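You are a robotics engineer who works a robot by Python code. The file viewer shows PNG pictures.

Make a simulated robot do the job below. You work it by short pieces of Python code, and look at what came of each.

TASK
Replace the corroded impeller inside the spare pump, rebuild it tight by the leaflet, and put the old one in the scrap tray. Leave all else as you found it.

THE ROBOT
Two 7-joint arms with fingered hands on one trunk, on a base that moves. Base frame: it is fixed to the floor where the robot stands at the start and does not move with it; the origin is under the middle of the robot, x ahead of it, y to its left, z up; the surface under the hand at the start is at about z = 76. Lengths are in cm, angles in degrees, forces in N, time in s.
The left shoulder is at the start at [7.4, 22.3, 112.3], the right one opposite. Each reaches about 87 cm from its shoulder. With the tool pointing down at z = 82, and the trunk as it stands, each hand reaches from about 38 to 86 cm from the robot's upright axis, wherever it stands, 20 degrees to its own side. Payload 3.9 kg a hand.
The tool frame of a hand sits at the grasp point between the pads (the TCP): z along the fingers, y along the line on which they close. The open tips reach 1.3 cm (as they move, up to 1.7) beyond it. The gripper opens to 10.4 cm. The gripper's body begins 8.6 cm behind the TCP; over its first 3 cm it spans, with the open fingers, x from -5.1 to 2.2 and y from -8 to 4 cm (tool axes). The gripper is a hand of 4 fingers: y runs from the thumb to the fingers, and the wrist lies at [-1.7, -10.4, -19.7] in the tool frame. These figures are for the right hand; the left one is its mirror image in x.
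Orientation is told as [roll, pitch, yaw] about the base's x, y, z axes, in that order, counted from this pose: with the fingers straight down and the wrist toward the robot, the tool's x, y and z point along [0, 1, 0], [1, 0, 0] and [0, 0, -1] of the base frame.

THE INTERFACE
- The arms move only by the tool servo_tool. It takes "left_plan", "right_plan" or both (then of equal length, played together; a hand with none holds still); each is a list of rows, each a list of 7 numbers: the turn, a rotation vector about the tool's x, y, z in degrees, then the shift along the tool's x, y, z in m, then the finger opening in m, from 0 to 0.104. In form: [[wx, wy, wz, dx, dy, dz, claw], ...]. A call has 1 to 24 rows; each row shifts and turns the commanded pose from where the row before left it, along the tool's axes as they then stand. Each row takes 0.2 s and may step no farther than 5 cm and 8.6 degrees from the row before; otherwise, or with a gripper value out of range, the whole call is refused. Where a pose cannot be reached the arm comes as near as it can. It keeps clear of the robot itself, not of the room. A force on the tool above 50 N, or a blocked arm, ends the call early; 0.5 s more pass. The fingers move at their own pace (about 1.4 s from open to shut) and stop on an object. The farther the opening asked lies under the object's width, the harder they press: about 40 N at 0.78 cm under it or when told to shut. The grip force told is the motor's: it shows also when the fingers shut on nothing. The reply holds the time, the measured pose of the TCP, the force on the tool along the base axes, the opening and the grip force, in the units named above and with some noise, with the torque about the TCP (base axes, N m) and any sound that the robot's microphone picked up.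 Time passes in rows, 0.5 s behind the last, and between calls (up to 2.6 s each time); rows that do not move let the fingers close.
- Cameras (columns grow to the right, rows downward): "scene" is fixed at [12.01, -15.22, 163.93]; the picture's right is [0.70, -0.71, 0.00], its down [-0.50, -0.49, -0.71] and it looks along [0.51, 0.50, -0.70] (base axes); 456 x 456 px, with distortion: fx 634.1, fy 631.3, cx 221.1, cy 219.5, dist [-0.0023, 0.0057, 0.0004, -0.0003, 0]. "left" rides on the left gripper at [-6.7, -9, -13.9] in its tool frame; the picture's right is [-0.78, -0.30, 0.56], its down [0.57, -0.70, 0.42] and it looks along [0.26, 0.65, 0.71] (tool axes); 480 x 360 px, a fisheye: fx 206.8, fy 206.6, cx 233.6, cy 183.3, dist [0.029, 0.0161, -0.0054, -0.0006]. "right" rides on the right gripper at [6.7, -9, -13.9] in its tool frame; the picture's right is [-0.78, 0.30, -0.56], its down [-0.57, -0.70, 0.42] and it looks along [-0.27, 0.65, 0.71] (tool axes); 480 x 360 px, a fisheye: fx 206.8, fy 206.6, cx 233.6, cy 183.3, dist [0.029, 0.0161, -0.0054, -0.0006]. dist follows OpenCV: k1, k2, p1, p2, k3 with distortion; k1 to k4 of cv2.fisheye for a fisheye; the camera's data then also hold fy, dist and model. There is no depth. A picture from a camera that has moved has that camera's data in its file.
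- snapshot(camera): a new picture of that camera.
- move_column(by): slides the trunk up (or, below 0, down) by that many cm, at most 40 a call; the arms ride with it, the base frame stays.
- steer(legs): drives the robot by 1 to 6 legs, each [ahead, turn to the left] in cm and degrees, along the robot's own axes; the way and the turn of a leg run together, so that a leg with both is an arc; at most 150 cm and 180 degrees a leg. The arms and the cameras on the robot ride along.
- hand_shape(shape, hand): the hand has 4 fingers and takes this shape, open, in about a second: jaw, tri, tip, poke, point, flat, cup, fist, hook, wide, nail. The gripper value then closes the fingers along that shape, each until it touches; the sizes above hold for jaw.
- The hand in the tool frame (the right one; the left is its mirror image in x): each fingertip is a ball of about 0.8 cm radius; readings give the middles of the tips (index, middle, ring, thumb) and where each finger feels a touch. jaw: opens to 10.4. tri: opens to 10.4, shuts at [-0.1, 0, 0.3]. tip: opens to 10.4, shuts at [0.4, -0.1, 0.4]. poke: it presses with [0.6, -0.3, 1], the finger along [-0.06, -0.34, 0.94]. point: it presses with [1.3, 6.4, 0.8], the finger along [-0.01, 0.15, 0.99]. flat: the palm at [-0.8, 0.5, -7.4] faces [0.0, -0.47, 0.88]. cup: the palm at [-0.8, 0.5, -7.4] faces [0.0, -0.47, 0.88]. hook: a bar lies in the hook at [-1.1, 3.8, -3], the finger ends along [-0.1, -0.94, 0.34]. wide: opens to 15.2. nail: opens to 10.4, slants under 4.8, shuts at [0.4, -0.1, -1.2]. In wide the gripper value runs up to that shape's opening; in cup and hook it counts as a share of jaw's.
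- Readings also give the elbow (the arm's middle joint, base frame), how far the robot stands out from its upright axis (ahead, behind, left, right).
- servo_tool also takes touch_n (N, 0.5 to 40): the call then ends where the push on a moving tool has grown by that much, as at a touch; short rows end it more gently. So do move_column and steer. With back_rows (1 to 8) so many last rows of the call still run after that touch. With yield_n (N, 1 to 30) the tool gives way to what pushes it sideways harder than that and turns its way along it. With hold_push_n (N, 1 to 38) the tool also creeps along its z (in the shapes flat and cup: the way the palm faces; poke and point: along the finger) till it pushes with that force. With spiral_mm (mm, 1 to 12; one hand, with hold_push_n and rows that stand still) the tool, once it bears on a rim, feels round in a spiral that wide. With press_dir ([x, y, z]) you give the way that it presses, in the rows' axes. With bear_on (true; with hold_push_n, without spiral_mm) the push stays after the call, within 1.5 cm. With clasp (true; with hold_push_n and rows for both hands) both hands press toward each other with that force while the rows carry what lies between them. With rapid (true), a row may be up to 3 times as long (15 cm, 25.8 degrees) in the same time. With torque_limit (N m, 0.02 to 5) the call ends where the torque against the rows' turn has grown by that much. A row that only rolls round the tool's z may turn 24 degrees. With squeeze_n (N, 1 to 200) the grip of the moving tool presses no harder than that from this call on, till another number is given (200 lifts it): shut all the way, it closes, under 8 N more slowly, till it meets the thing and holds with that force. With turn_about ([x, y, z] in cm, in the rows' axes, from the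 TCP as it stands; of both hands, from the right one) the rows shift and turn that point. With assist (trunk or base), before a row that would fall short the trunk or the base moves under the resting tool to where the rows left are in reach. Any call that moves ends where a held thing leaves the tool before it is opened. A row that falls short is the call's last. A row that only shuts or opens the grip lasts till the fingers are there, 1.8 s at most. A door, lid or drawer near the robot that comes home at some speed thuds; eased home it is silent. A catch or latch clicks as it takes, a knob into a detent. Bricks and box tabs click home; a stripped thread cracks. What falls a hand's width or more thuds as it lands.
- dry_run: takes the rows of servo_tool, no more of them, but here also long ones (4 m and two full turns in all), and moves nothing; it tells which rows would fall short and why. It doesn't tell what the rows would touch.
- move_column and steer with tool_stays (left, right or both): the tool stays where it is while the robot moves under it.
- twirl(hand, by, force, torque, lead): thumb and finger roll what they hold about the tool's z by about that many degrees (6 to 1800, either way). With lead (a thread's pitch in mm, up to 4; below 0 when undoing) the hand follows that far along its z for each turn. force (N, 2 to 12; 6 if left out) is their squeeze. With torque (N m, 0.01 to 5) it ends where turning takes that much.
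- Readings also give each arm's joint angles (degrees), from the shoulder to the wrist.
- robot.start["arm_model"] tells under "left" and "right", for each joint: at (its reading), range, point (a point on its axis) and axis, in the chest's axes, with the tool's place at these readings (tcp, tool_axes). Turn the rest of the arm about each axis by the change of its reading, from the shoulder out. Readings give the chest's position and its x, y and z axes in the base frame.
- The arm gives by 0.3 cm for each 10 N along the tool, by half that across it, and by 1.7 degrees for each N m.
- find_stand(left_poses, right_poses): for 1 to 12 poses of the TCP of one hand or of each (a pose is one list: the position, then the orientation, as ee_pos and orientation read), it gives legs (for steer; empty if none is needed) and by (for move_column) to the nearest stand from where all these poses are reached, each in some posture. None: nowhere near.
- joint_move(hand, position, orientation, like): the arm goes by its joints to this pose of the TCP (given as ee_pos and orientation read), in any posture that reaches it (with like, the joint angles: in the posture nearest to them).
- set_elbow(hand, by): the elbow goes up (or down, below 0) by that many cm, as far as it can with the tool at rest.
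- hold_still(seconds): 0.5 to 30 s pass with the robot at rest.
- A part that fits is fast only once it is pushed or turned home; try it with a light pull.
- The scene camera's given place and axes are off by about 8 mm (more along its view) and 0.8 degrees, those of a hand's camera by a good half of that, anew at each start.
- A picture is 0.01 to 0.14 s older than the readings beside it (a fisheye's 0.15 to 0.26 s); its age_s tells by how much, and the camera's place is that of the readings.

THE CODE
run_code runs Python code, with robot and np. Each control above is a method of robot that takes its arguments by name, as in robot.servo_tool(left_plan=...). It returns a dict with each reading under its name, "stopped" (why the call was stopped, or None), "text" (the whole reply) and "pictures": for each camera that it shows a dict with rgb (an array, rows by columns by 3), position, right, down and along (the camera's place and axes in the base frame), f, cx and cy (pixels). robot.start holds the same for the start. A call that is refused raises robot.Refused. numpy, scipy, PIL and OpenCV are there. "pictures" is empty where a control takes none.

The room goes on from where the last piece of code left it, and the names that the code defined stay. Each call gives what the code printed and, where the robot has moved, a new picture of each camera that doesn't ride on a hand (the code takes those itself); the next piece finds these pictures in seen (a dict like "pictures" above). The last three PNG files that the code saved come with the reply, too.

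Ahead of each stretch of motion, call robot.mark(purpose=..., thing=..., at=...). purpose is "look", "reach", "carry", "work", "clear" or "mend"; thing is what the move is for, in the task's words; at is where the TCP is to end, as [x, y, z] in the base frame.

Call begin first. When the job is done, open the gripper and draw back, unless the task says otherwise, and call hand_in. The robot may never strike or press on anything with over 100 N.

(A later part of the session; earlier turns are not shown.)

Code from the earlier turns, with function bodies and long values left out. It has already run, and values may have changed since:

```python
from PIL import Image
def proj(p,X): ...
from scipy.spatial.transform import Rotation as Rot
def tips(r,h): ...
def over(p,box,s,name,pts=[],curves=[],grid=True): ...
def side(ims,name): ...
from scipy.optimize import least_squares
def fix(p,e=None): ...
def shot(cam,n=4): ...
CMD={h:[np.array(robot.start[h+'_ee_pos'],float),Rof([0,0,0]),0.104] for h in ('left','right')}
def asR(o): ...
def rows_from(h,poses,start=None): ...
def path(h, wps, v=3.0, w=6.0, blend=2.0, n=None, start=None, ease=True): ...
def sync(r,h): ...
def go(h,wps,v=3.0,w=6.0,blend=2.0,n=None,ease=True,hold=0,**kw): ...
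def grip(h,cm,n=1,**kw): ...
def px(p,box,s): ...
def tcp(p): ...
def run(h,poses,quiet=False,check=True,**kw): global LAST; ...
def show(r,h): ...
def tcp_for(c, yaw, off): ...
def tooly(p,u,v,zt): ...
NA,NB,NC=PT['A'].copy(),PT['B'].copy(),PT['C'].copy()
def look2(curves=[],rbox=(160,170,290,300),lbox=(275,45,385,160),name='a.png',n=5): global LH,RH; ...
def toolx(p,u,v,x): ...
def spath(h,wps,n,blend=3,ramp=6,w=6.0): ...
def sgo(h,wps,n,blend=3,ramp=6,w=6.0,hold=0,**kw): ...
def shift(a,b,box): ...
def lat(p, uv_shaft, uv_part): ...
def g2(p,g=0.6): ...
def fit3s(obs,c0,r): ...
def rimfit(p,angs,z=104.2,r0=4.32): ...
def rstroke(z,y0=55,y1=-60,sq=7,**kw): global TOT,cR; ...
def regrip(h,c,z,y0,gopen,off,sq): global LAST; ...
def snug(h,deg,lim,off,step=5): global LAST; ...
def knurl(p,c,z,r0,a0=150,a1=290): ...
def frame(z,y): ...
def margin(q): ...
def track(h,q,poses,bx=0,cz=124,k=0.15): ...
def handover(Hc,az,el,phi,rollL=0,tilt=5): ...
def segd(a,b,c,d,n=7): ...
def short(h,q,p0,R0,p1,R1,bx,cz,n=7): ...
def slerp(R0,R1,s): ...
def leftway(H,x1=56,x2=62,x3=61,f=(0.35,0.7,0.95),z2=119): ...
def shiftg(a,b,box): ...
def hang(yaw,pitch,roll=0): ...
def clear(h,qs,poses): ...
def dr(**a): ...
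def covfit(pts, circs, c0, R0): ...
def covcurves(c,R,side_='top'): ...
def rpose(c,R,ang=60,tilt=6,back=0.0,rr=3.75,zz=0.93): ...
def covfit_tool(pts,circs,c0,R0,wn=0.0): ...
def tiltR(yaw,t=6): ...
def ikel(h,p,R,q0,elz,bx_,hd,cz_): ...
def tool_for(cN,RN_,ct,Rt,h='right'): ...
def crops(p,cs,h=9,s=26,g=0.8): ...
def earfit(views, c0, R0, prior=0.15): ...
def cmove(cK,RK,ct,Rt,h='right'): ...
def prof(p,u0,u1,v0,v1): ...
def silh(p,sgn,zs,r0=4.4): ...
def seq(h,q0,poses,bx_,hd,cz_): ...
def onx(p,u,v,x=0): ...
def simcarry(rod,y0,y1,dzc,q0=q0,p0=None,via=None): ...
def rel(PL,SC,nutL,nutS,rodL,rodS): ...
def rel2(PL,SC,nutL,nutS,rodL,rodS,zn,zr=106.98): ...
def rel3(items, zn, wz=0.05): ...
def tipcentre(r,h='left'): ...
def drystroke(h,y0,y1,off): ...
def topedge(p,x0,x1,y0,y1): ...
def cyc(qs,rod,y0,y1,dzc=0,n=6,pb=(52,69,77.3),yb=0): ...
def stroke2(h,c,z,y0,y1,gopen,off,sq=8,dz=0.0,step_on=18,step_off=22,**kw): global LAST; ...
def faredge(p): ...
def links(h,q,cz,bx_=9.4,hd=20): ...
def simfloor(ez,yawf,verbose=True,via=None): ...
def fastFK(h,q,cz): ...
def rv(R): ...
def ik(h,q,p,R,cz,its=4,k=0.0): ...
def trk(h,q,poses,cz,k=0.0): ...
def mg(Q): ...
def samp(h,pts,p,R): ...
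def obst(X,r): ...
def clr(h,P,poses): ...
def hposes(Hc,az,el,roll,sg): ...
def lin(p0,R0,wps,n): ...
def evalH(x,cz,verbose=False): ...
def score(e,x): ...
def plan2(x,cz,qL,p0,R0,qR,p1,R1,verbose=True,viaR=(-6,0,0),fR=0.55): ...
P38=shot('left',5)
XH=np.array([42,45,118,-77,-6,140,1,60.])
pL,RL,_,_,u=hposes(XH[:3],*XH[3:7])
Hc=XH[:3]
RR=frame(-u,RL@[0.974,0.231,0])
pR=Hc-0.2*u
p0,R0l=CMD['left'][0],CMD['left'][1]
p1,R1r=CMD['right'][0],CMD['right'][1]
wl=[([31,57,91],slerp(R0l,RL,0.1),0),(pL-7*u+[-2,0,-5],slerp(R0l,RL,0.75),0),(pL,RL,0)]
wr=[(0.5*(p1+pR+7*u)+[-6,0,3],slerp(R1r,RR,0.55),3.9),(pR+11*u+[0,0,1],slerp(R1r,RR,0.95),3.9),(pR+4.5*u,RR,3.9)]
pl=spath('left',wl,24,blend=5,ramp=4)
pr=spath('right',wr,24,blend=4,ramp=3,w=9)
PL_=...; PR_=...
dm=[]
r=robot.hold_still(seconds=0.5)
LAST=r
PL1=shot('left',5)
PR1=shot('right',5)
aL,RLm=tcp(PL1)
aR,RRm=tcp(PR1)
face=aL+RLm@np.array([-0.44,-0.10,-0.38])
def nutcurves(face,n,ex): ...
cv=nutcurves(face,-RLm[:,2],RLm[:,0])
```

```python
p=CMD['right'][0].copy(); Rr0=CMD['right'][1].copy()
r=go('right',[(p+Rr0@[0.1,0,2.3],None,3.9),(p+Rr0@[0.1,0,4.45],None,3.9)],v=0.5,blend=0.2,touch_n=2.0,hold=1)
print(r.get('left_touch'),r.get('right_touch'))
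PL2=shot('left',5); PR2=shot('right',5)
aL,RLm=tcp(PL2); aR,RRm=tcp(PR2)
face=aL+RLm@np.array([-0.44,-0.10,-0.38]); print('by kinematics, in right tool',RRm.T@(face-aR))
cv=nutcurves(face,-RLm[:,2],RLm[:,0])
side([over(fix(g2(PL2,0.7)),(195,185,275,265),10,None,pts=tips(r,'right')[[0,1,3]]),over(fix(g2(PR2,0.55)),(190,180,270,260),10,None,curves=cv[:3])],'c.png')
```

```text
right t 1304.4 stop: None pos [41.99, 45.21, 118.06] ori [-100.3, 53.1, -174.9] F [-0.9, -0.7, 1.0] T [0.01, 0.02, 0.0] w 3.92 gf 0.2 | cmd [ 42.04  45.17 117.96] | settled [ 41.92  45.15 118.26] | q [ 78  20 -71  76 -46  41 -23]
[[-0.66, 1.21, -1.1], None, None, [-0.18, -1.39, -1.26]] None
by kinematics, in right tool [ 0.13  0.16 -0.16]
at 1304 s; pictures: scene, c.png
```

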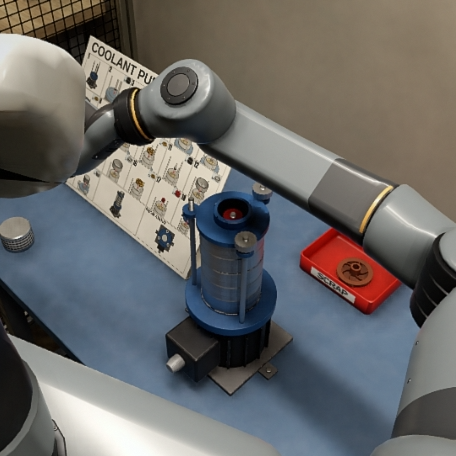

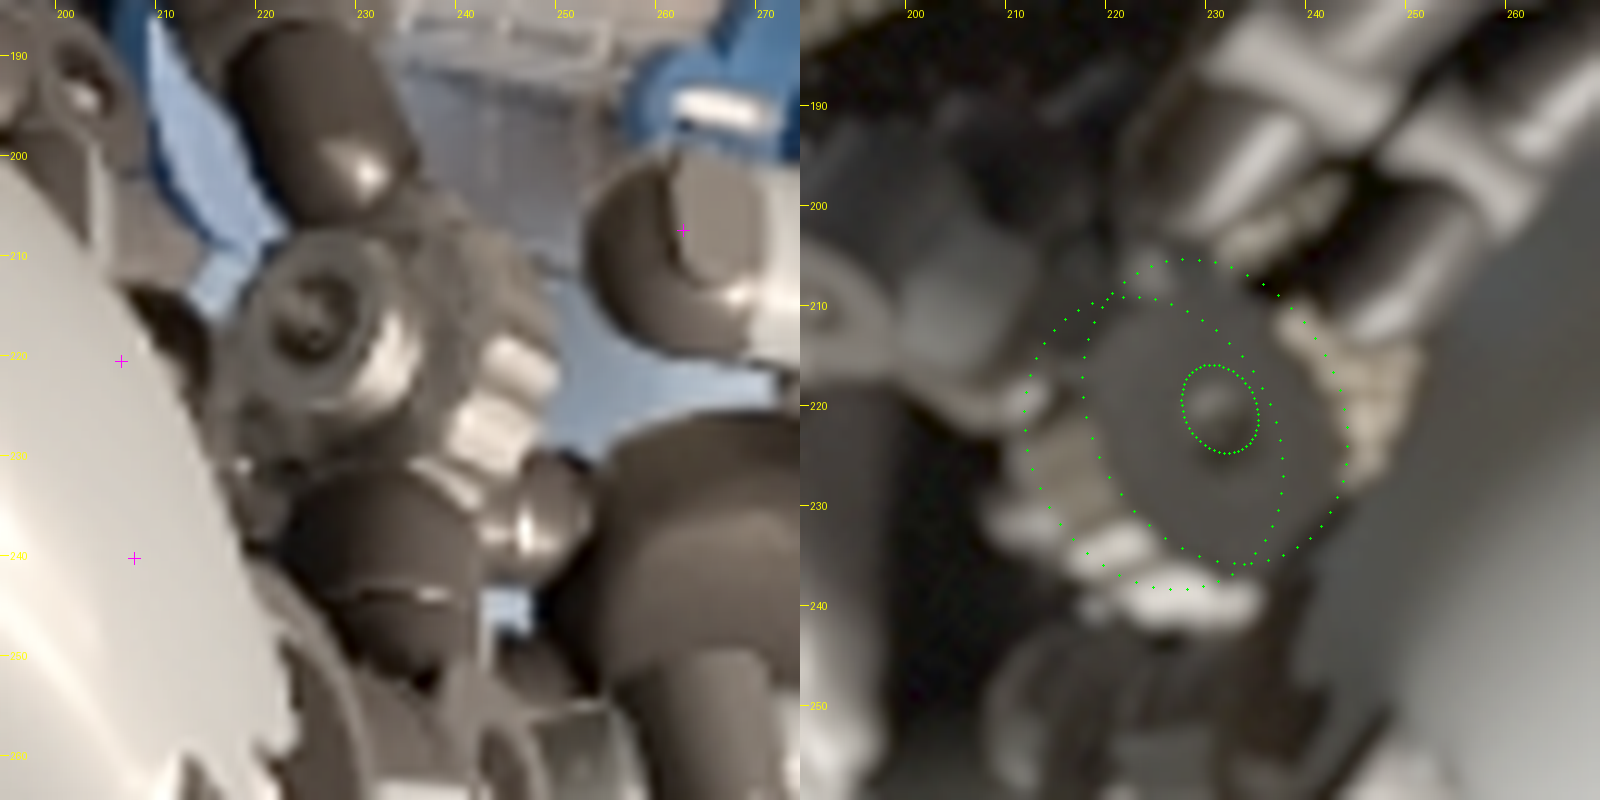

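```python
def fitnut(obs,x0,frameR):
    # obs: (pic, curve index, u, v); x = centre of plain face (3) and tilt (2) in frameR=(a,R); each picture gets a small pixel offset
    a,R=frameR; pics=list({id(o[0]):o[0] for o in obs}.values()); F={id(p):fix(p) for p in pics}
    def model(x):
        n=R@np.array([x[3],x[4],1]); n/=np.linalg.norm(n); f=a+R@x[:3]; ex=R[:,0]-n*(R[:,0]@n); ex/=np.linalg.norm(ex); ey=np.cross(n,ex); t=np.linspace(0,2*np.pi,360)[:,None]
        C=lambda r,d:f+n*d+r*(np.cos(t)*ex+np.sin(t)*ey)
        return [C(1.38,0),C(1.38,1.0),C(0.001,0),C(0.72,1.5),C(0.001,1.5),C(0.72,1.0)]
    def res(x):
        cv=model(x); out=[]
        for p,k,u_,v_ in obs:
            j=[id(q) for q in pics].index(id(p)); q=proj(F[id(p)],cv[k])+x[5+2*j:7+2*j]
            if k in (2,4): out+=list(q[0]-[u_,v_])
            else:
                d=np.linalg.norm(q-[u_,v_],axis=1); i=d.argmin(); c=q.mean(0); out.append(d[i]*np.sign(np.linalg.norm([u_,v_]-c)-np.linalg.norm(q[i]-c)))
        return np.array(out+list(x[5:]*0.3)+[0.5*(x[2]-x0[2])])
    s=least_squares(res,np.array(list(x0)+[0,0]*len(pics),float),diff_step=None,x_scale=0.1); return s.x,np.round(s.fun,1),model(s.x)
bL=(210,198,256,240); bR=(204,202,250,248)
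side([over(fix(g2(PL2,0.6)),bL,17,None),over(fix(g2(PR2,0.5)),bR,17,None)],'c.png')
```

```text
at 1304 s; pictures: c.png
```

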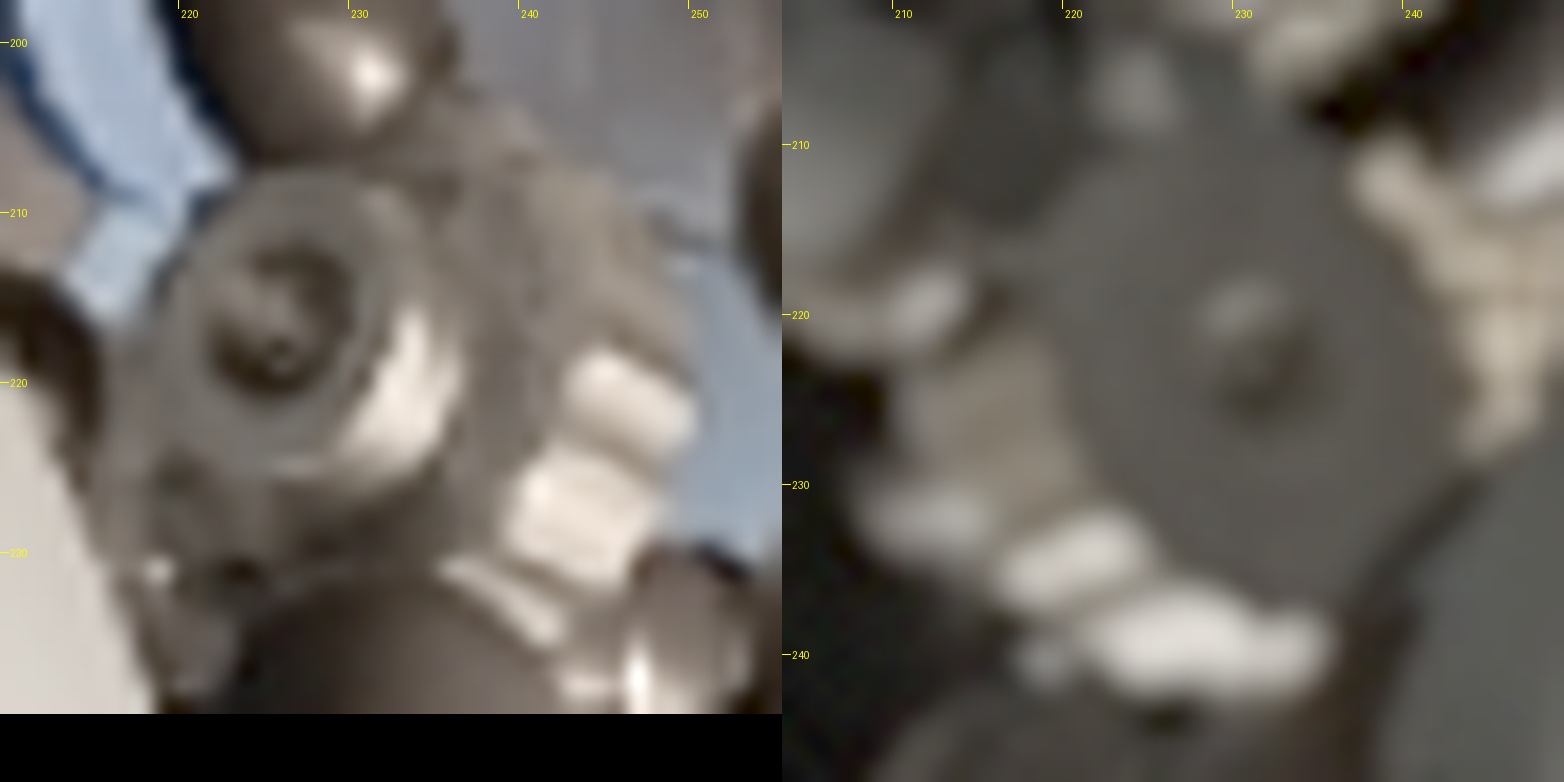

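```python
fl=px(PL2,bL,17); fr=px(PR2,bR,17)
O=lambda f,k,X,Y:(f(X,Y)[0],k,f(X,Y)[1],f(X,Y)[2])
obs=[O(fl,4,280,315)]+[O(fl,1,*a) for a in [(528,200),(545,290),(565,385),(520,470),(500,520),(165,280)]]+[O(fl,0,*a) for a in [(610,185),(670,270),(693,400),(665,490),(625,575)]]
obs+=[O(fr,2,1255-782,350)]+[O(fr,0,a-782,b) for a,b in [(1345,170),(1415,270),(1455,400),(1085,460),(1050,340),(1150,550),(1240,600),(1060,200)]]+[O(fr,1,a-782,b) for a,b in [(905,400),(1005,580),(1095,655),(1180,690)]]
x,res,cv=fitnut(obs,[0.1,0,-0.16,0,0],(aR,RRm)); print(x,np.degrees(np.arctan(x[3:5])),res)
side([over(fix(g2(PL2,0.6)),bL,17,None,curves=[cv[i][::6] for i in (0,1,3,5)]),over(fix(g2(PR2,0.5)),bR,17,None,curves=[cv[i][::6] for i in (0,1,3)])],'c.png')
```

```text
[ 0.06  0.26 -0.16  0.09 -0.01  0.7  -0.83 -1.13  2.74] [ 5.04 -0.62] [-0.5  0.4 -1.6 -1.9  0.1 -0.3  0.4 -0.8  1.3  0.5  0.5  0.1  0.5  0.1
  0.6 -0.3 -0.5 -0.2 -0.7 -0.7 -0.7 -0.9 -0.1  1.2  0.   0.5  1.7  0.2
 -0.2 -0.3  0.8  0. ]
at 1304 s; pictures: c.png
```

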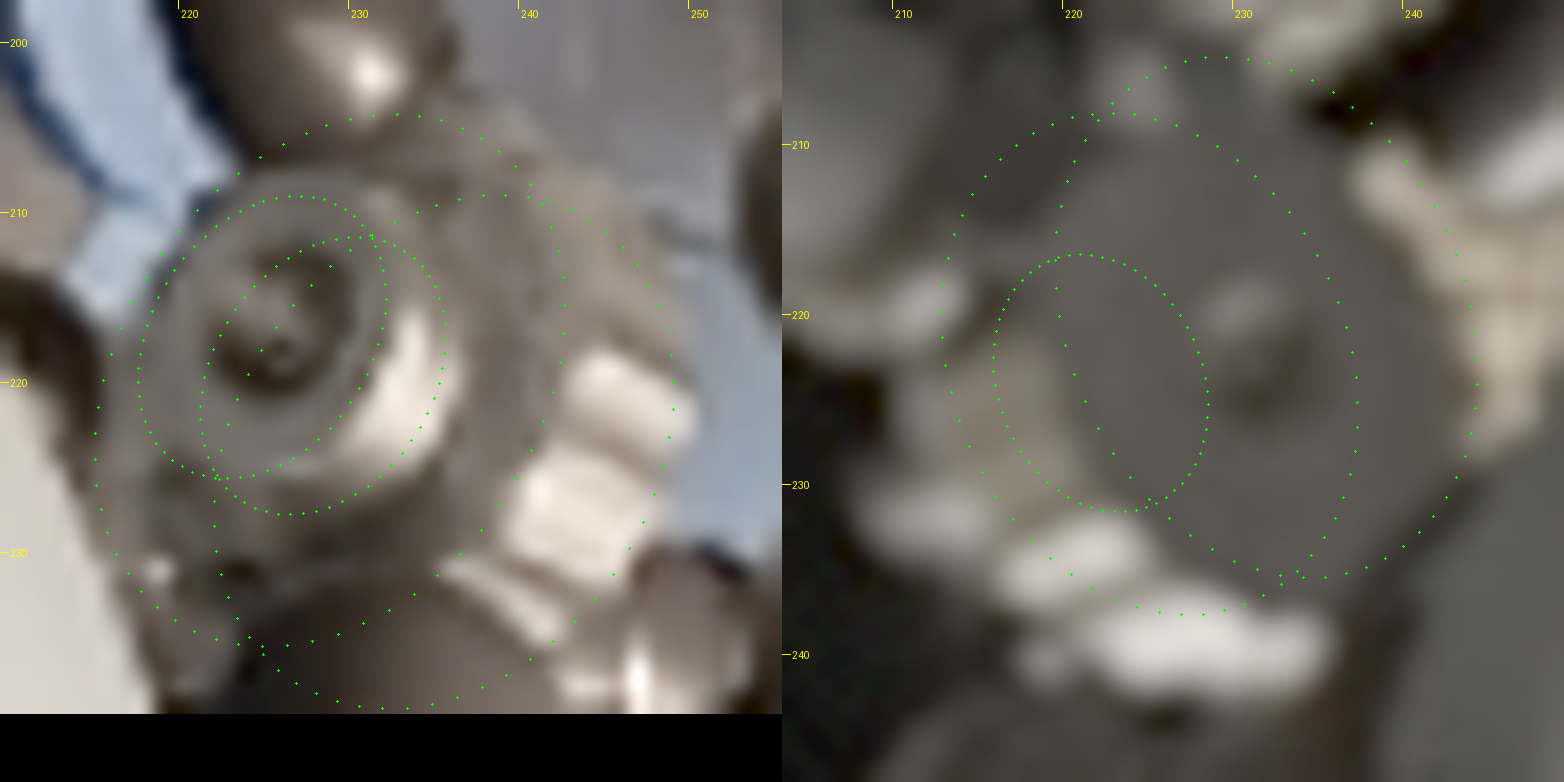

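```python
p=CMD['right'][0].copy(); R2=CMD['right'][1]@Rot.from_euler('y',4,degrees=True).as_matrix()
ps=[(p+CMD['right'][1]@[0.04,0.03,0.05],R2,0.034)]; ps+=[(ps[0][0],R2,0.0)]*2
r=run('right',ps,squeeze_n=7)
if r['right_gripper_force']<5: r=grip('right',0,n=2)
print(r['right_fingertips'],tipcentre(r,'right'),r['left_wrist_force'],r.get('left_touch'))
PL3=shot('left',5); PR3=shot('right',5)
side([over(fix(g2(PL3,0.7)),(195,185,275,265),10,None),over(fix(g2(PR3,0.55)),(190,180,270,260),10,None)],'c.png')
```

```text
right t 1306.2 stop: None pos [41.98, 45.22, 118.02] ori [-96.2, 52.6, -174.9] F [-1.0, -0.2, -0.2] T [-0.01, -0.04, 0.01] w 2.25 gf 5.1 | cmd [ 42.04  45.23 117.91] | settled [ 42.02  45.29 118.15] | q [ 80  22 -73  79 -47  38 -16]
   > right_mean force: [-0.52, -0.08, 0.25]
   > right_touch: [[0.63, 0.97, 0.3], [-0.87, 1.11, 0.43], -, [-0.2, -1.42, 0.28]]
[[0.81, 1.71, 0.36], [-1.06, 1.72, 0.36], [-2.97, -0.64, -5.76], [-0.01, -2.19, 0.19]] (array([-0.13, -0.13]), np.float64(2.0662319182388016)) [1.2, -0.5, 0.4] [[-0.75, 1.2, -1.09], None, None, [-0.17, -1.47, -1.28]]
at 1306 s; pictures: scene, c.png
```

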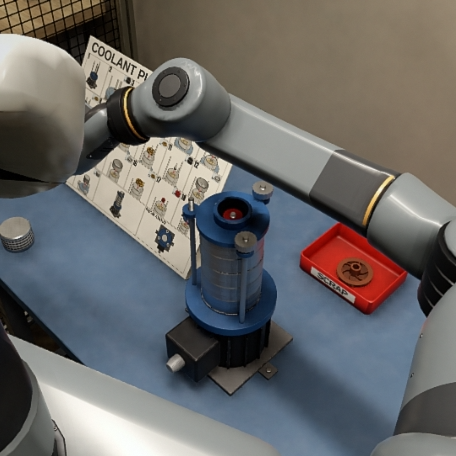

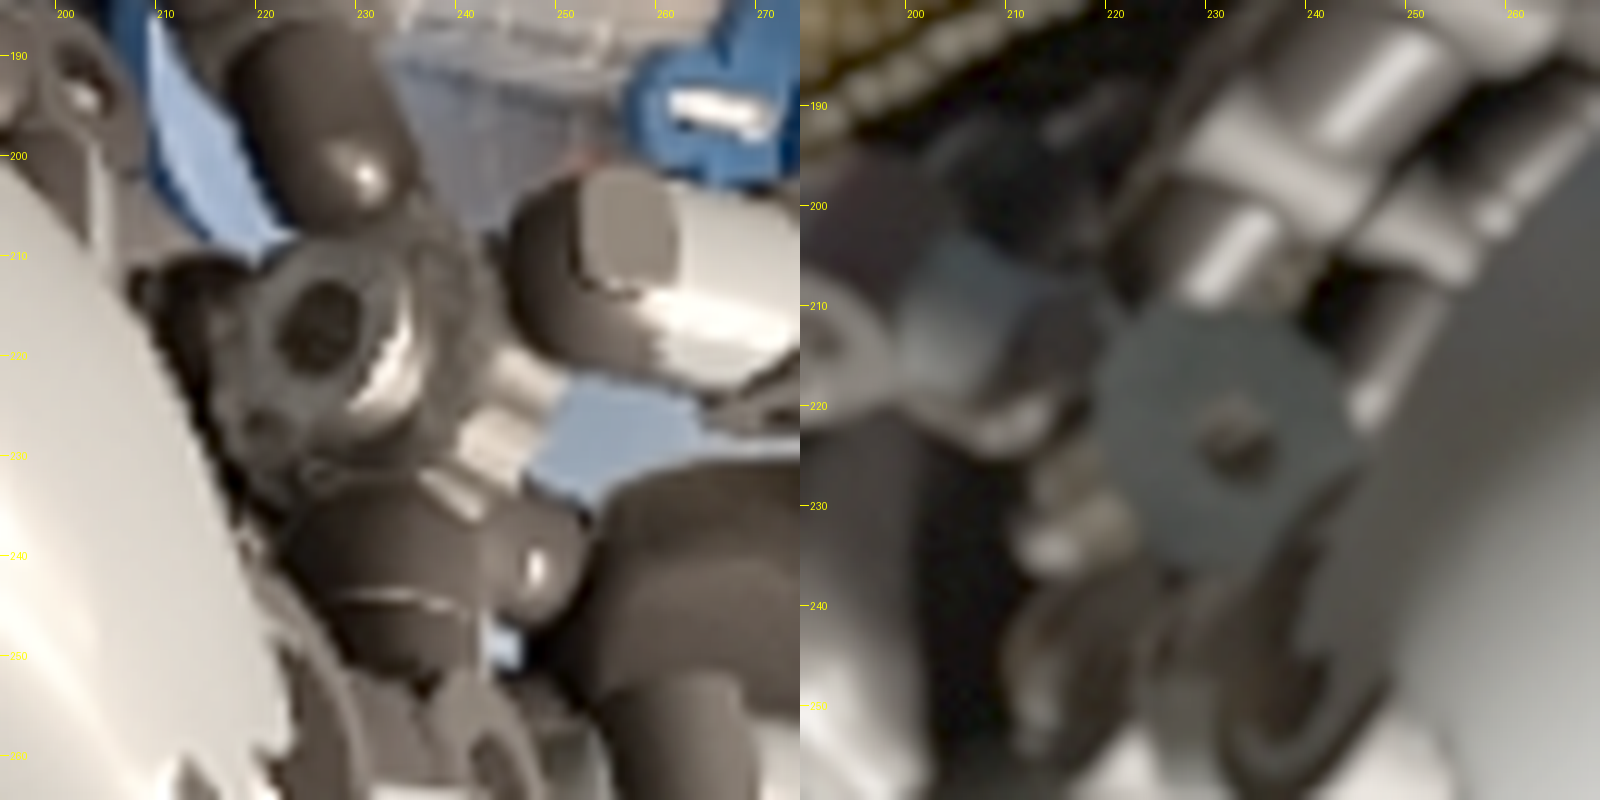

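```python
robot.mark(purpose='clear',thing='thumb nut',at=[41,49,118])
r=grip('left',4.3,n=1,quiet=True)
print(r['right_grip_width'],r.get('right_touch'),r.get('left_touch'))
p=CMD['left'][0].copy()
r=go('left',[(p-3.5*u,None,4.3)],v=1.2)
PL4=shot('left',5); PR4=shot('right',5)
print(r['right_fingertips'],tipcentre(r,'right'),r.get('right_touch'))
side([over(fix(g2(PL4,0.7)),(215,195,295,275),10,None),over(fix(g2(PR4,0.55)),(190,180,270,260),10,None)],'c.png')
for y in (10,25,40,55,70,85): print(y,np.degrees(np.linalg.norm(rv(asR(y)@CMD['right'][1].T))).round())
```

```text
2.04 [[0.56, 1.07, 0.31], [-0.84, 1.09, 0.41], None, [-0.21, -1.45, 0.33]] None
left t 1309.1 stop: None pos [41.09, 47.84, 118.01] ori [-80.5, 49.5, 20.0] F [0.5, -0.5, -0.5] T [0.01, -0.03, 0.01] w 4.22 gf 0.1 | cmd [ 41.06  48.   118.02] | settled [ 41.17  48.07 117.82] | q [ -9  73  29 107 128 -83  74]
[[0.78, 1.59, 0.41], [-1.13, 1.57, 0.42], [-2.99, -0.48, -6.34], [-0.01, -2.04, 0.19]] (array([-0.16, -0.11]), np.float64(1.9386357290366985)) [[0.62, 1.11, 0.27], [-0.9, 1.1, 0.4], None, [-0.23, -1.5, 0.33]]
10 145.0
25 154.0
40 164.0
55 175.0
70 175.0
85 165.0
at 1309 s; pictures: scene, c.png
```

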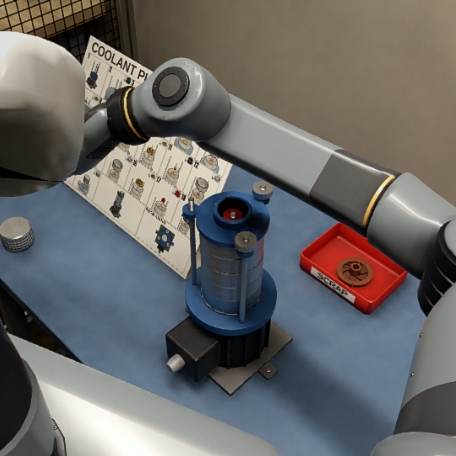

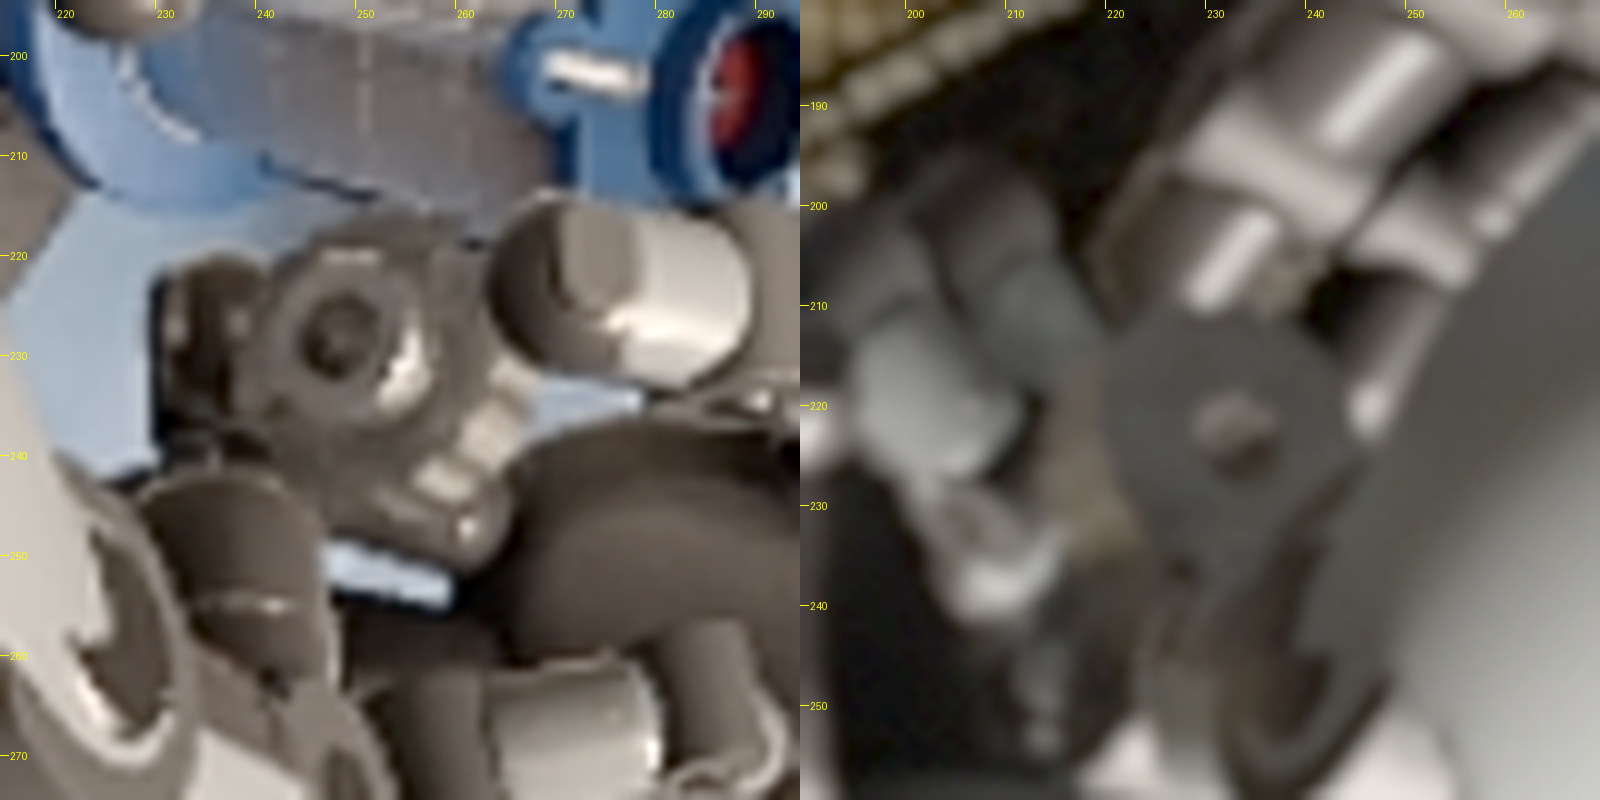

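```python
OF3=np.array([-0.14,-0.1])
pR1,RR1=CMD['right'][0].copy(),CMD['right'][1].copy(); pL1,RL1=CMD['left'][0].copy(),CMD['left'][1].copy()
for yA in (40,55):
    RA=asR(yA); tA=np.array([*tcp_for(NA,yA,OF3),111.5])
    wr=[([47,38,119],slerp(RR1,RA,0.4),0),(tA+[-1.5,2,4],slerp(RR1,RA,0.9),0),(tA,RA,0)]
    pr=spath('right',wr,24,blend=3,ramp=2,w=9)
    RLd=asR(10)
    wl=[(pL1-5*u+[0,0,-1],slerp(RL1,RLd,0.15),4.3),([42,59,109],slerp(RL1,RLd,0.7),4.3),([43,60,103],RLd,4.3)]
    pl=spath('left',wl,24,blend=4,ramp=4)
    PP={}
    for h,ps in (('left',pl),('right',pr)):
        rows=np.array(rows_from(h,ps)); Q,P,E=trk(h,LAST[h+'_joint angles'],ps,125.35); PP[h]=P
        print(yA,h,np.linalg.norm(rows[:,3:6],axis=1).max().round(3),np.linalg.norm(rows[:,:3],axis=1).max().round(1),'margin',mg(Q).round(),'clear',clr(h,P,ps).round(1),'step',np.abs(np.diff(Q,axis=0)).max().round(),np.round(Q[-1]))
    st=[(np.array([*NA[:2],106.5]),asR(y),0) for y in list(np.linspace(yA,-5,6))+list(np.linspace(-5,92,9))]
    Q4,_,E4=trk('right',Q[-1],st,125.35); print('   strokes',mg(Q4).round(),np.round(Q4[[5,-1]]).tolist())
    dm=[]
    for i in range(24):
        A,ra=samp('left',PP['left'][i],*pl[i][:2]); B,rb=samp('right',PP['right'][i],*pr[i][:2]); dm.append((np.linalg.norm(A[:,None]-B[None],axis=2)-ra[:,None]-rb[None]).min())
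    print('   arms',np.round(dm[::3]),dr(left_plan=rows_from('left',pl),right_plan=rows_from('right',pr)))
```

```text
40 left 0.014 5.1 margin 26.0 clear 12.1 step 5.0 [ -9.  77.  10. 114.  72. -60.  10.]
40 right 0.018 7.8 margin 35.0 clear 3.8 step 6.0 [ 108.   36.  -87.   91. -101.   62. -115.]
   strokes -22.0 [[110.0, 19.0, -92.0, 78.0, -102.0, 85.0, -73.0], [88.0, 39.0, -81.0, 83.0, -76.0, 46.0, -194.0]]
   arms [ 2.  8. 13. 16. 19. 19. 18. 19.] ok
55 left 0.014 5.1 margin 26.0 clear 12.1 step 5.0 [ -9.  77.  10. 114.  72. -60.  10.]
55 right 0.019 8.3 margin 36.0 clear 3.8 step 7.0 [ 101.   39.  -82.   91.  -99.   57. -135.]
   strokes -21.0 [[106.0, 19.0, -88.0, 78.0, -107.0, 89.0, -74.0], [86.0, 38.0, -78.0, 83.0, -79.0, 48.0, -193.0]]
   arms [ 2.  8. 13. 16. 19. 20. 20. 21.] ok
at 1309 s; pictures: scene
```

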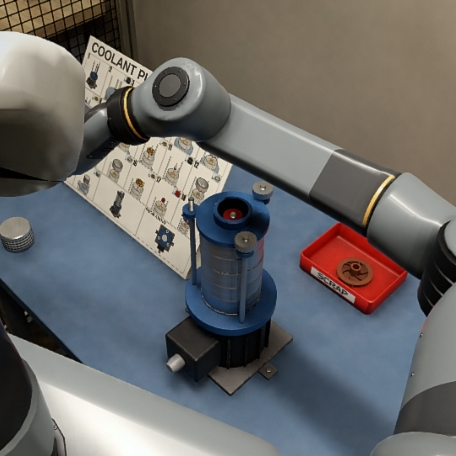

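```python
for yA in (75,85):
    RA=asR(yA); tA=np.array([*tcp_for(NA,yA,OF3),111.2])
    wr=[([46,39,119],slerp(RR1,RA,0.4),0),(tA+[-1.5,2,4],slerp(RR1,RA,0.9),0),(tA,RA,0)]
    pr=spath('right',wr,24,blend=3,ramp=2,w=9)
    PP={}
    for h,ps in (('left',pl),('right',pr)):
        rows=np.array(rows_from(h,ps)); Q,P,E=trk(h,LAST[h+'_joint angles'],ps,125.35); PP[h]=P
        print(yA,h,np.linalg.norm(rows[:,3:6],axis=1).max().round(3),np.linalg.norm(rows[:,:3],axis=1).max().round(1),'margin',mg(Q).round(),'clear',[clr(h,P[i:i+1],ps[i:i+1]).round(1) for i in range(0,24,3)],'step',np.abs(np.diff(Q,axis=0)).max().round(),np.round(Q[-1]))
    print(np.round(Q[::3]).astype(int))
    st=[(np.array([*NA[:2],106.5]),asR(y),0) for y in list(np.linspace(yA,-5,9))+list(np.linspace(-5,92,9))]
    Q4,P4_,E4=trk('right',Q[-1],st,125.35); print('   strokes',mg(Q4).round(),np.round(Q4[[8,-1]]).tolist(),P4_[[8,-1],3])
    dm=[]
    for i in range(24):
        A,ra=samp('left',PP['left'][i],*pl[i][:2]); B,rb=samp('right',PP['right'][i],*pr[i][:2]); dm.append((np.linalg.norm(A[:,None]-B[None],axis=2)-ra[:,None]-rb[None]).min())
    print('   arms',np.round(dm[::3]),dr(left_plan=rows_from('left',pl),right_plan=rows_from('right',pr)))
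```

```text
75 left 0.014 5.1 margin 26.0 clear [np.float64(19.1), np.float64(19.4), np.float64(18.8), np.float64(17.2), np.float64(15.6), np.float64(14.2), np.float64(12.9), np.float64(12.2)] step 5.0 [ -9.  77.  10. 114.  72. -60.  10.]
75 right 0.019 8.2 margin 5.0 clear [np.float64(9.9), np.float64(8.3), np.float64(7.8), np.float64(9.4), np.float64(10.8), np.float64(9.5), np.float64(8.2), np.float64(5.1)] step 10.0 [ 144.   26. -142.  106.   38.   11.  112.]
[[  81   22  -73   80  -47   37  -15]
 [  83   29  -77   89  -47   24    8]
 [  93   36  -87   98  -43    9   36]
 [ 110   40 -102  105  -31   -4   59]
 [ 122   40 -113  109  -14  -10   73]
 [ 132   38 -121  111    4   -9   85]
 [ 141   34 -130  110   22   -2   97]
 [ 145   28 -139  107   36    8  109]]
   strokes -0.0 [[152.0, 1.0, -128.0, 98.0, 121.0, -46.0, 121.0], [132.0, 28.0, -138.0, 100.0, 32.0, 16.0, 96.0]] [[ 31.84   3.63 147.84]
 [ 45.51  -7.42 146.32]]
   arms [ 2.  7. 12. 15. 18. 19. 19. 21.] ok
85 left 0.014 5.1 margin 26.0 clear [np.float64(19.1), np.float64(19.4), np.float64(18.8), np.float64(17.2), np.float64(15.6), np.float64(14.2), np.float64(12.9), np.float64(12.2)] step 5.0 [ -9.  77.  10. 114.  72. -60.  10.]
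85 right 0.019 7.8 margin 10.0 clear [np.float64(9.9), np.float64(8.7), np.float64(8.6), np.float64(10.0), np.float64(10.8), np.float64(9.5), np.float64(8.2), np.float64(5.1)] step 9.0 [ 137.   31. -137.   99.   17.   17.  119.]
[[  81   22  -73   80  -47   37  -14]
 [  84   29  -77   88  -47   26    8]
 [  93   36  -86   97  -44   14   35]
 [ 108   40  -99  102  -35    4   59]
 [ 120   41 -110  105  -22    0   76]
 [ 130   39 -119  105   -9    2   91]
 [ 136   36 -127  103    4    8  104]
 [ 138   32 -135  100   14   16  116]]
   strokes -41.0 [[185.0, -45.0, -165.0, 96.0, 60.0, 46.0, 213.0], [131.0, 28.0, -137.0, 99.0, 31.0, 16.0, 97.0]] [[ 14.62   9.98 134.24]
 [ 45.67  -7.56 146.2 ]]
   arms [ 2.  7. 12. 15. 18. 19. 19. 21.] ok
at 1309 s; pictures: scene
```

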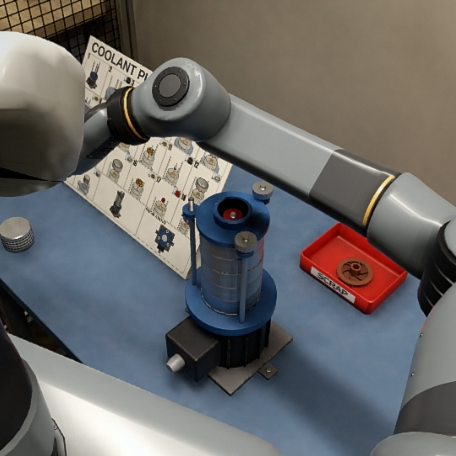

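```python
qa=np.array(LAST['right_joint angles'])
def ease(n,ramp):
    wt=np.ones(n)
    for i in range(ramp): wt[i]=wt[-1-i]=(i+0.6)/(ramp+0.6)
    return np.cumsum(wt)/wt.sum()
cands={}
for yA in (45,60,75):
    RA=asR(yA); tA=np.array([*tcp_for(NA,yA,OF3),111.2])
    qb,e,_=ik('right',[85,35,-78,112,52,-72,76],tA,RA,125.35,20)
    Rs=[fastFK('right',qa+(qb-qa)*s,125.35)[1] for s in np.linspace(0,1,201)]
    dR0=RR1@Rs[0].T
    Rs=[Rot.from_rotvec(rv(dR0)*(1-s)).as_matrix()@R for s,R in zip(np.linspace(0,1,201),Rs)]; Rs[-1]=RA
    L=np.concatenate([[0],np.cumsum([np.linalg.norm(rv(Rs[i+1]@Rs[i].T)) for i in range(200)])]); 
    n=24 if np.degrees(L[-1])<186 else 30
    pos=path('right',[([46,39,119],),(tA+[-1.5,2,4],),(tA,)],blend=3,n=200,ease=False)
    pr=[(pos[max(0,int(round(s*200))-1)][0],Rs[int(np.argmin(np.abs(L-min(1,s*1.0)*L[-1])))],0.0) for s in ease(n,2)]
    rows=np.array(rows_from('right',pr)); Q,P,E=trk('right',qa,pr,125.35)
    print(yA,'qb',np.round(qb),'turn',np.degrees(L[-1]).round(),n,np.linalg.norm(rows[:,:3],axis=1).max().round(1),'margin',mg(Q).round(),'clear',[float(clr('right',P[i:i+1],pr[i:i+1]).round(1)) for i in range(0,n,3)],'step',np.abs(np.diff(Q,axis=0)).max().round(),np.round(Q[-1]))
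    st=[(np.array([*NA[:2],106.5]),asR(y),0) for y in list(np.linspace(yA,-5,9))+list(np.linspace(-5,92,9))]
    Q4,P4_,E4=trk('right',Q[-1],st,125.35); print('   strokes',mg(Q4).round(),np.round(Q4[[8,-1]]).tolist(),P4_[[8,-1],3].round().tolist())
    cands[yA]=pr
    if n==24 and np.linalg.norm(rows[:,:3],axis=1).max()<8.6: print('   ',dr(left_plan=rows_from('left',pl),right_plan=rows.tolist()))
```

```text
45 qb [ 88.  35. -75. 112.  57. -75.  74.] turn 196.0 30 7.7 margin 21.0 clear [9.7, 6.4, 3.7, 2.6, 4.7, 8.0, 8.1, 7.1, 5.8, 4.1] step 6.0 [ 80.  31. -67. 111.  52. -82.  70.]
   strokes 4.0 [[79.0, 14.0, -71.0, 97.0, 46.0, -111.0, 114.0], [77.0, 37.0, -68.0, 105.0, 77.0, -57.0, 12.0]] [[51.0, -5.0, 121.0], [54.0, -16.0, 124.0]]
60 qb [ 87.  39. -74. 112.  62. -65.  58.] turn 186.0 30 7.5 margin 21.0 clear [9.7, 6.3, 3.7, 2.4, 4.0, 7.0, 7.9, 7.0, 5.8, 4.1] step 7.0 [ 88.  39. -75. 112.  63. -65.  58.]
   strokes 11.0 [[88.0, 18.0, -78.0, 99.0, 56.0, -104.0, 120.0], [85.0, 40.0, -77.0, 105.0, 83.0, -49.0, 14.0]] [[52.0, -5.0, 126.0], [54.0, -16.0, 128.0]]
75 qb [ 87.  41. -73. 110.  72. -58.  39.] turn 178.0 24 8.9 margin 22.0 clear [9.7, 5.6, 2.8, 2.9, 6.5, 7.5, 6.2, 4.2] step 12.0 [ 99.  43. -86. 111.  78. -47.  42.]
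   strokes 21.0 [[100.0, 21.0, -88.0, 100.0, 68.0, -94.0, 125.0], [96.0, 42.0, -88.0, 106.0, 90.0, -39.0, 15.0]] [[51.0, -5.0, 132.0], [54.0, -15.0, 133.0]]
at 1309 s; pictures: none, as the robot has not moved
```

```python
yA=72; RA=asR(yA); tA=np.array([*tcp_for(NA,yA,OF3),111.2])
qb,e,_=ik('right',[85,35,-78,112,52,-72,76],tA,RA,125.35,20)
N=1000; ss=np.linspace(0,1,N+1)
Rs=[fastFK('right',qa+(qb-qa)*s,125.35)[1] for s in ss]; dR0=rv(RR1@Rs[0].T)
Rs=[Rot.from_rotvec(dR0*(1-s)).as_matrix()@R for s,R in zip(ss,Rs)]; Rs[-1]=RA
L=np.concatenate([[0],np.cumsum([np.linalg.norm(rv(Rs[i+1]@Rs[i].T)) for i in range(N)])])
pos=path('right',[([45,40,121],),(tA+[-2,2.5,6],),(tA,)],blend=3,n=N,ease=False)
pr=[(pos[max(0,int(round(s*N))-1)][0],Rs[int(np.argmin(np.abs(L-s*L[-1])))],0.0) for s in ease(24,2)]
rows=np.array(rows_from('right',pr)); Q,P,E=trk('right',qa,pr,125.35)
cl_=[float(clr('right',P[i:i+1],pr[i:i+1]).round(1)) for i in range(24)]
print(np.linalg.norm(rows[:,:3],axis=1).max().round(1),mg(Q).round(),cl_,np.abs(np.diff(Q,axis=0)).max().round(),np.round(Q[-1]))
d=dr(left_plan=rows_from('left',pl),right_plan=rows.tolist()); print(d)
if d=='ok' and min(cl_)>3 and mg(Q)>10:
    robot.mark(purpose='carry',thing='thumb nut',at=[53.73,29.71,106.8])
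    r=robot.servo_tool(left_plan=rows_from('left',pl),right_plan=rows.tolist()); LAST=r
    CMD['left']=list(pl[-1]); CMD['right']=list(pr[-1])
    if r['stopped']: sync(r,'left'); sync(r,'right')
    show(r,'left'); show(r,'right')
    r=robot.hand_shape(shape='tri',hand='left'); LAST=r; CMD['left'][2]=0.104
    PL5=shot('left',6); PR5=shot('right',6); S31=shot('scene',5)
    uA=proj(fix(PL5),[[*NA[:2],108]])[0].astype(int); print(uA)
    side([over(fix(g2(PL5,0.8)),(uA[0]-25,max(0,uA[1]-35),uA[0]+25,uA[1]+25),10,None),over(fix(g2(PR5,0.7)),(195,200,255,255),11,None),over(fix(g2(S31,0.8)),(170,160,210,220),11,None)],'c.png')
```

```text
8.4 21.0 [9.7, 8.9, 7.6, 6.6, 5.8, 5.1, 4.5, 4.1, 4.0, 4.5, 5.3, 6.4, 7.7, 9.0, 9.1, 8.7, 8.2, 7.6, 6.9, 6.1, 5.2, 4.3, 3.7, 3.5] 11.0 [101.  43. -87. 111.  76. -47.  47.]
ok
left t 1314.3 stop: None pos [43.19, 60.0, 102.84] ori [-0.3, 0.1, 9.9] F [0.7, -0.1, -0.2] T [0.0, 0.02, -0.04] w 4.22 gf 0.2 | cmd [ 43.  60. 103.] | settled [ 43.2   59.89 102.87] | q [ -9  76  10 114  73 -60  10]
right t 1314.3 stop: None pos [53.49, 30.0, 111.25] ori [0.0, 0.0, 72.0] F [-0.1, -0.3, -1.4] T [0.0, 0.03, 0.0] w 2.05 gf 6.6 | cmd [ 53.63  29.85 111.2 ] | settled [ 53.51  30.11 111.33] | q [ 96  42 -83 111  74 -51  46]
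   > right_touch: [[0.53, 1.0, 0.36], [-0.96, 0.99, 0.4], -, [-0.17, -1.44, 0.23]]
[429 -10]
at 1315 s; pictures: scene, c.png
```

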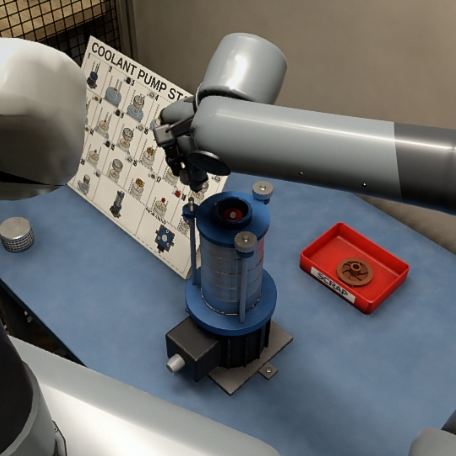

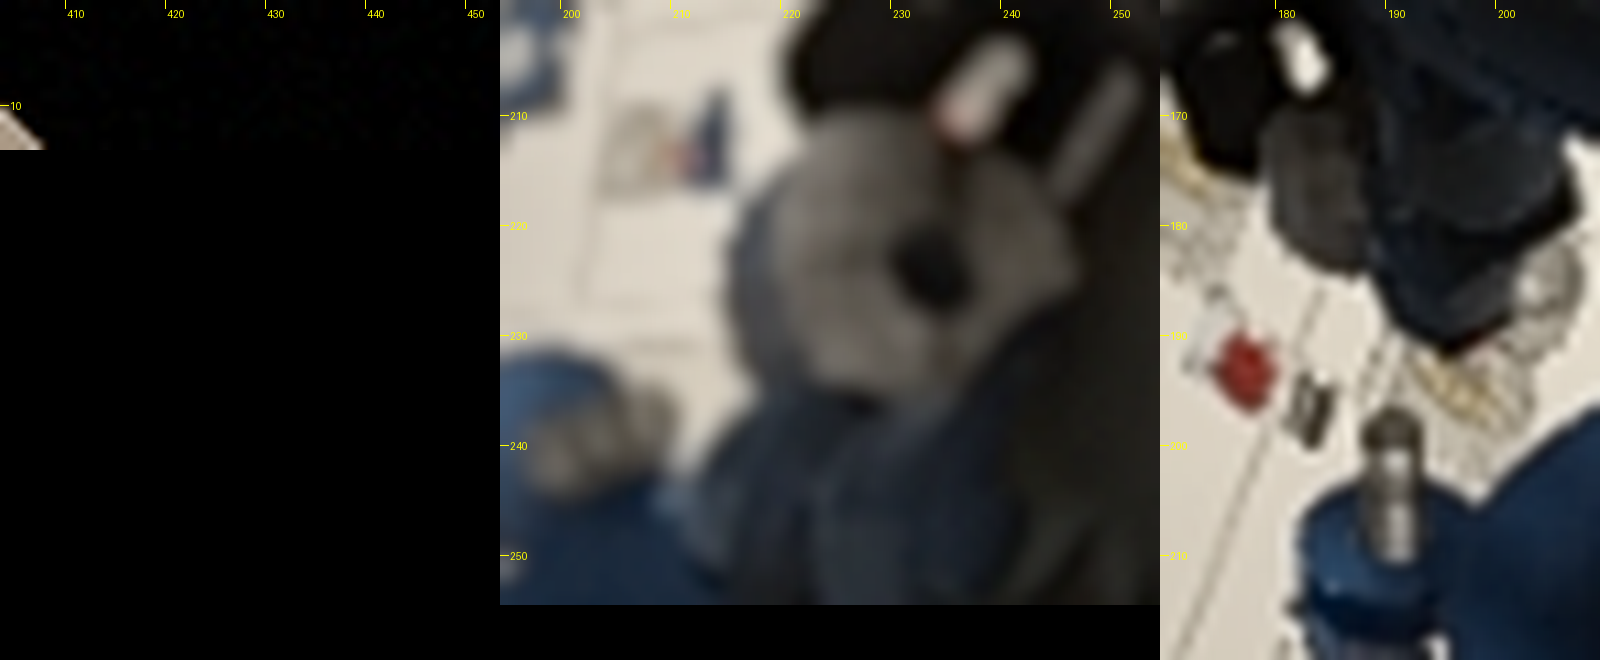

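```python
aR,RRm=tcp(PR5); o=tooly(PR5,233.8,224,-0.15); print(o,tipcentre(LAST,'right'),LAST['right_fingertips'])
f_=aR+RRm@o
def nutc(f,n,ex,th=1.1):
    ex=ex-n*(ex@n); ex/=np.linalg.norm(ex); ey=np.cross(n,ex); a=np.linspace(0,2*np.pi,50)[:,None]
    C=lambda r,d:f+n*d+r*(np.cos(a)*ex+np.sin(a)*ey)
    return [C(1.36,0),C(1.36,th),C(0.4,0)]
cv=nutc(f_,RRm[:,2],RRm[:,0])
bR=(204,200,254,248)
side([over(fix(g2(PR5,0.6)),bR,17,None,curves=cv),over(fix(g2(S31,0.55)),(172,162,208,202),20,None,curves=cv)],'c.png')
Image.fromarray(PL5['rgb']).resize((960,720),Image.LANCZOS).save('a.png')
```

```text
[-0.19 -0.02 -0.15] (array([-0.21, -0.12]), np.float64(1.9272567407768817)) [[0.83, 1.5, 0.37], [-1.13, 1.57, 0.42], [-2.99, -0.48, -6.34], [-0.01, -2.04, 0.19]]
at 1315 s; pictures: c.png, a.png
```

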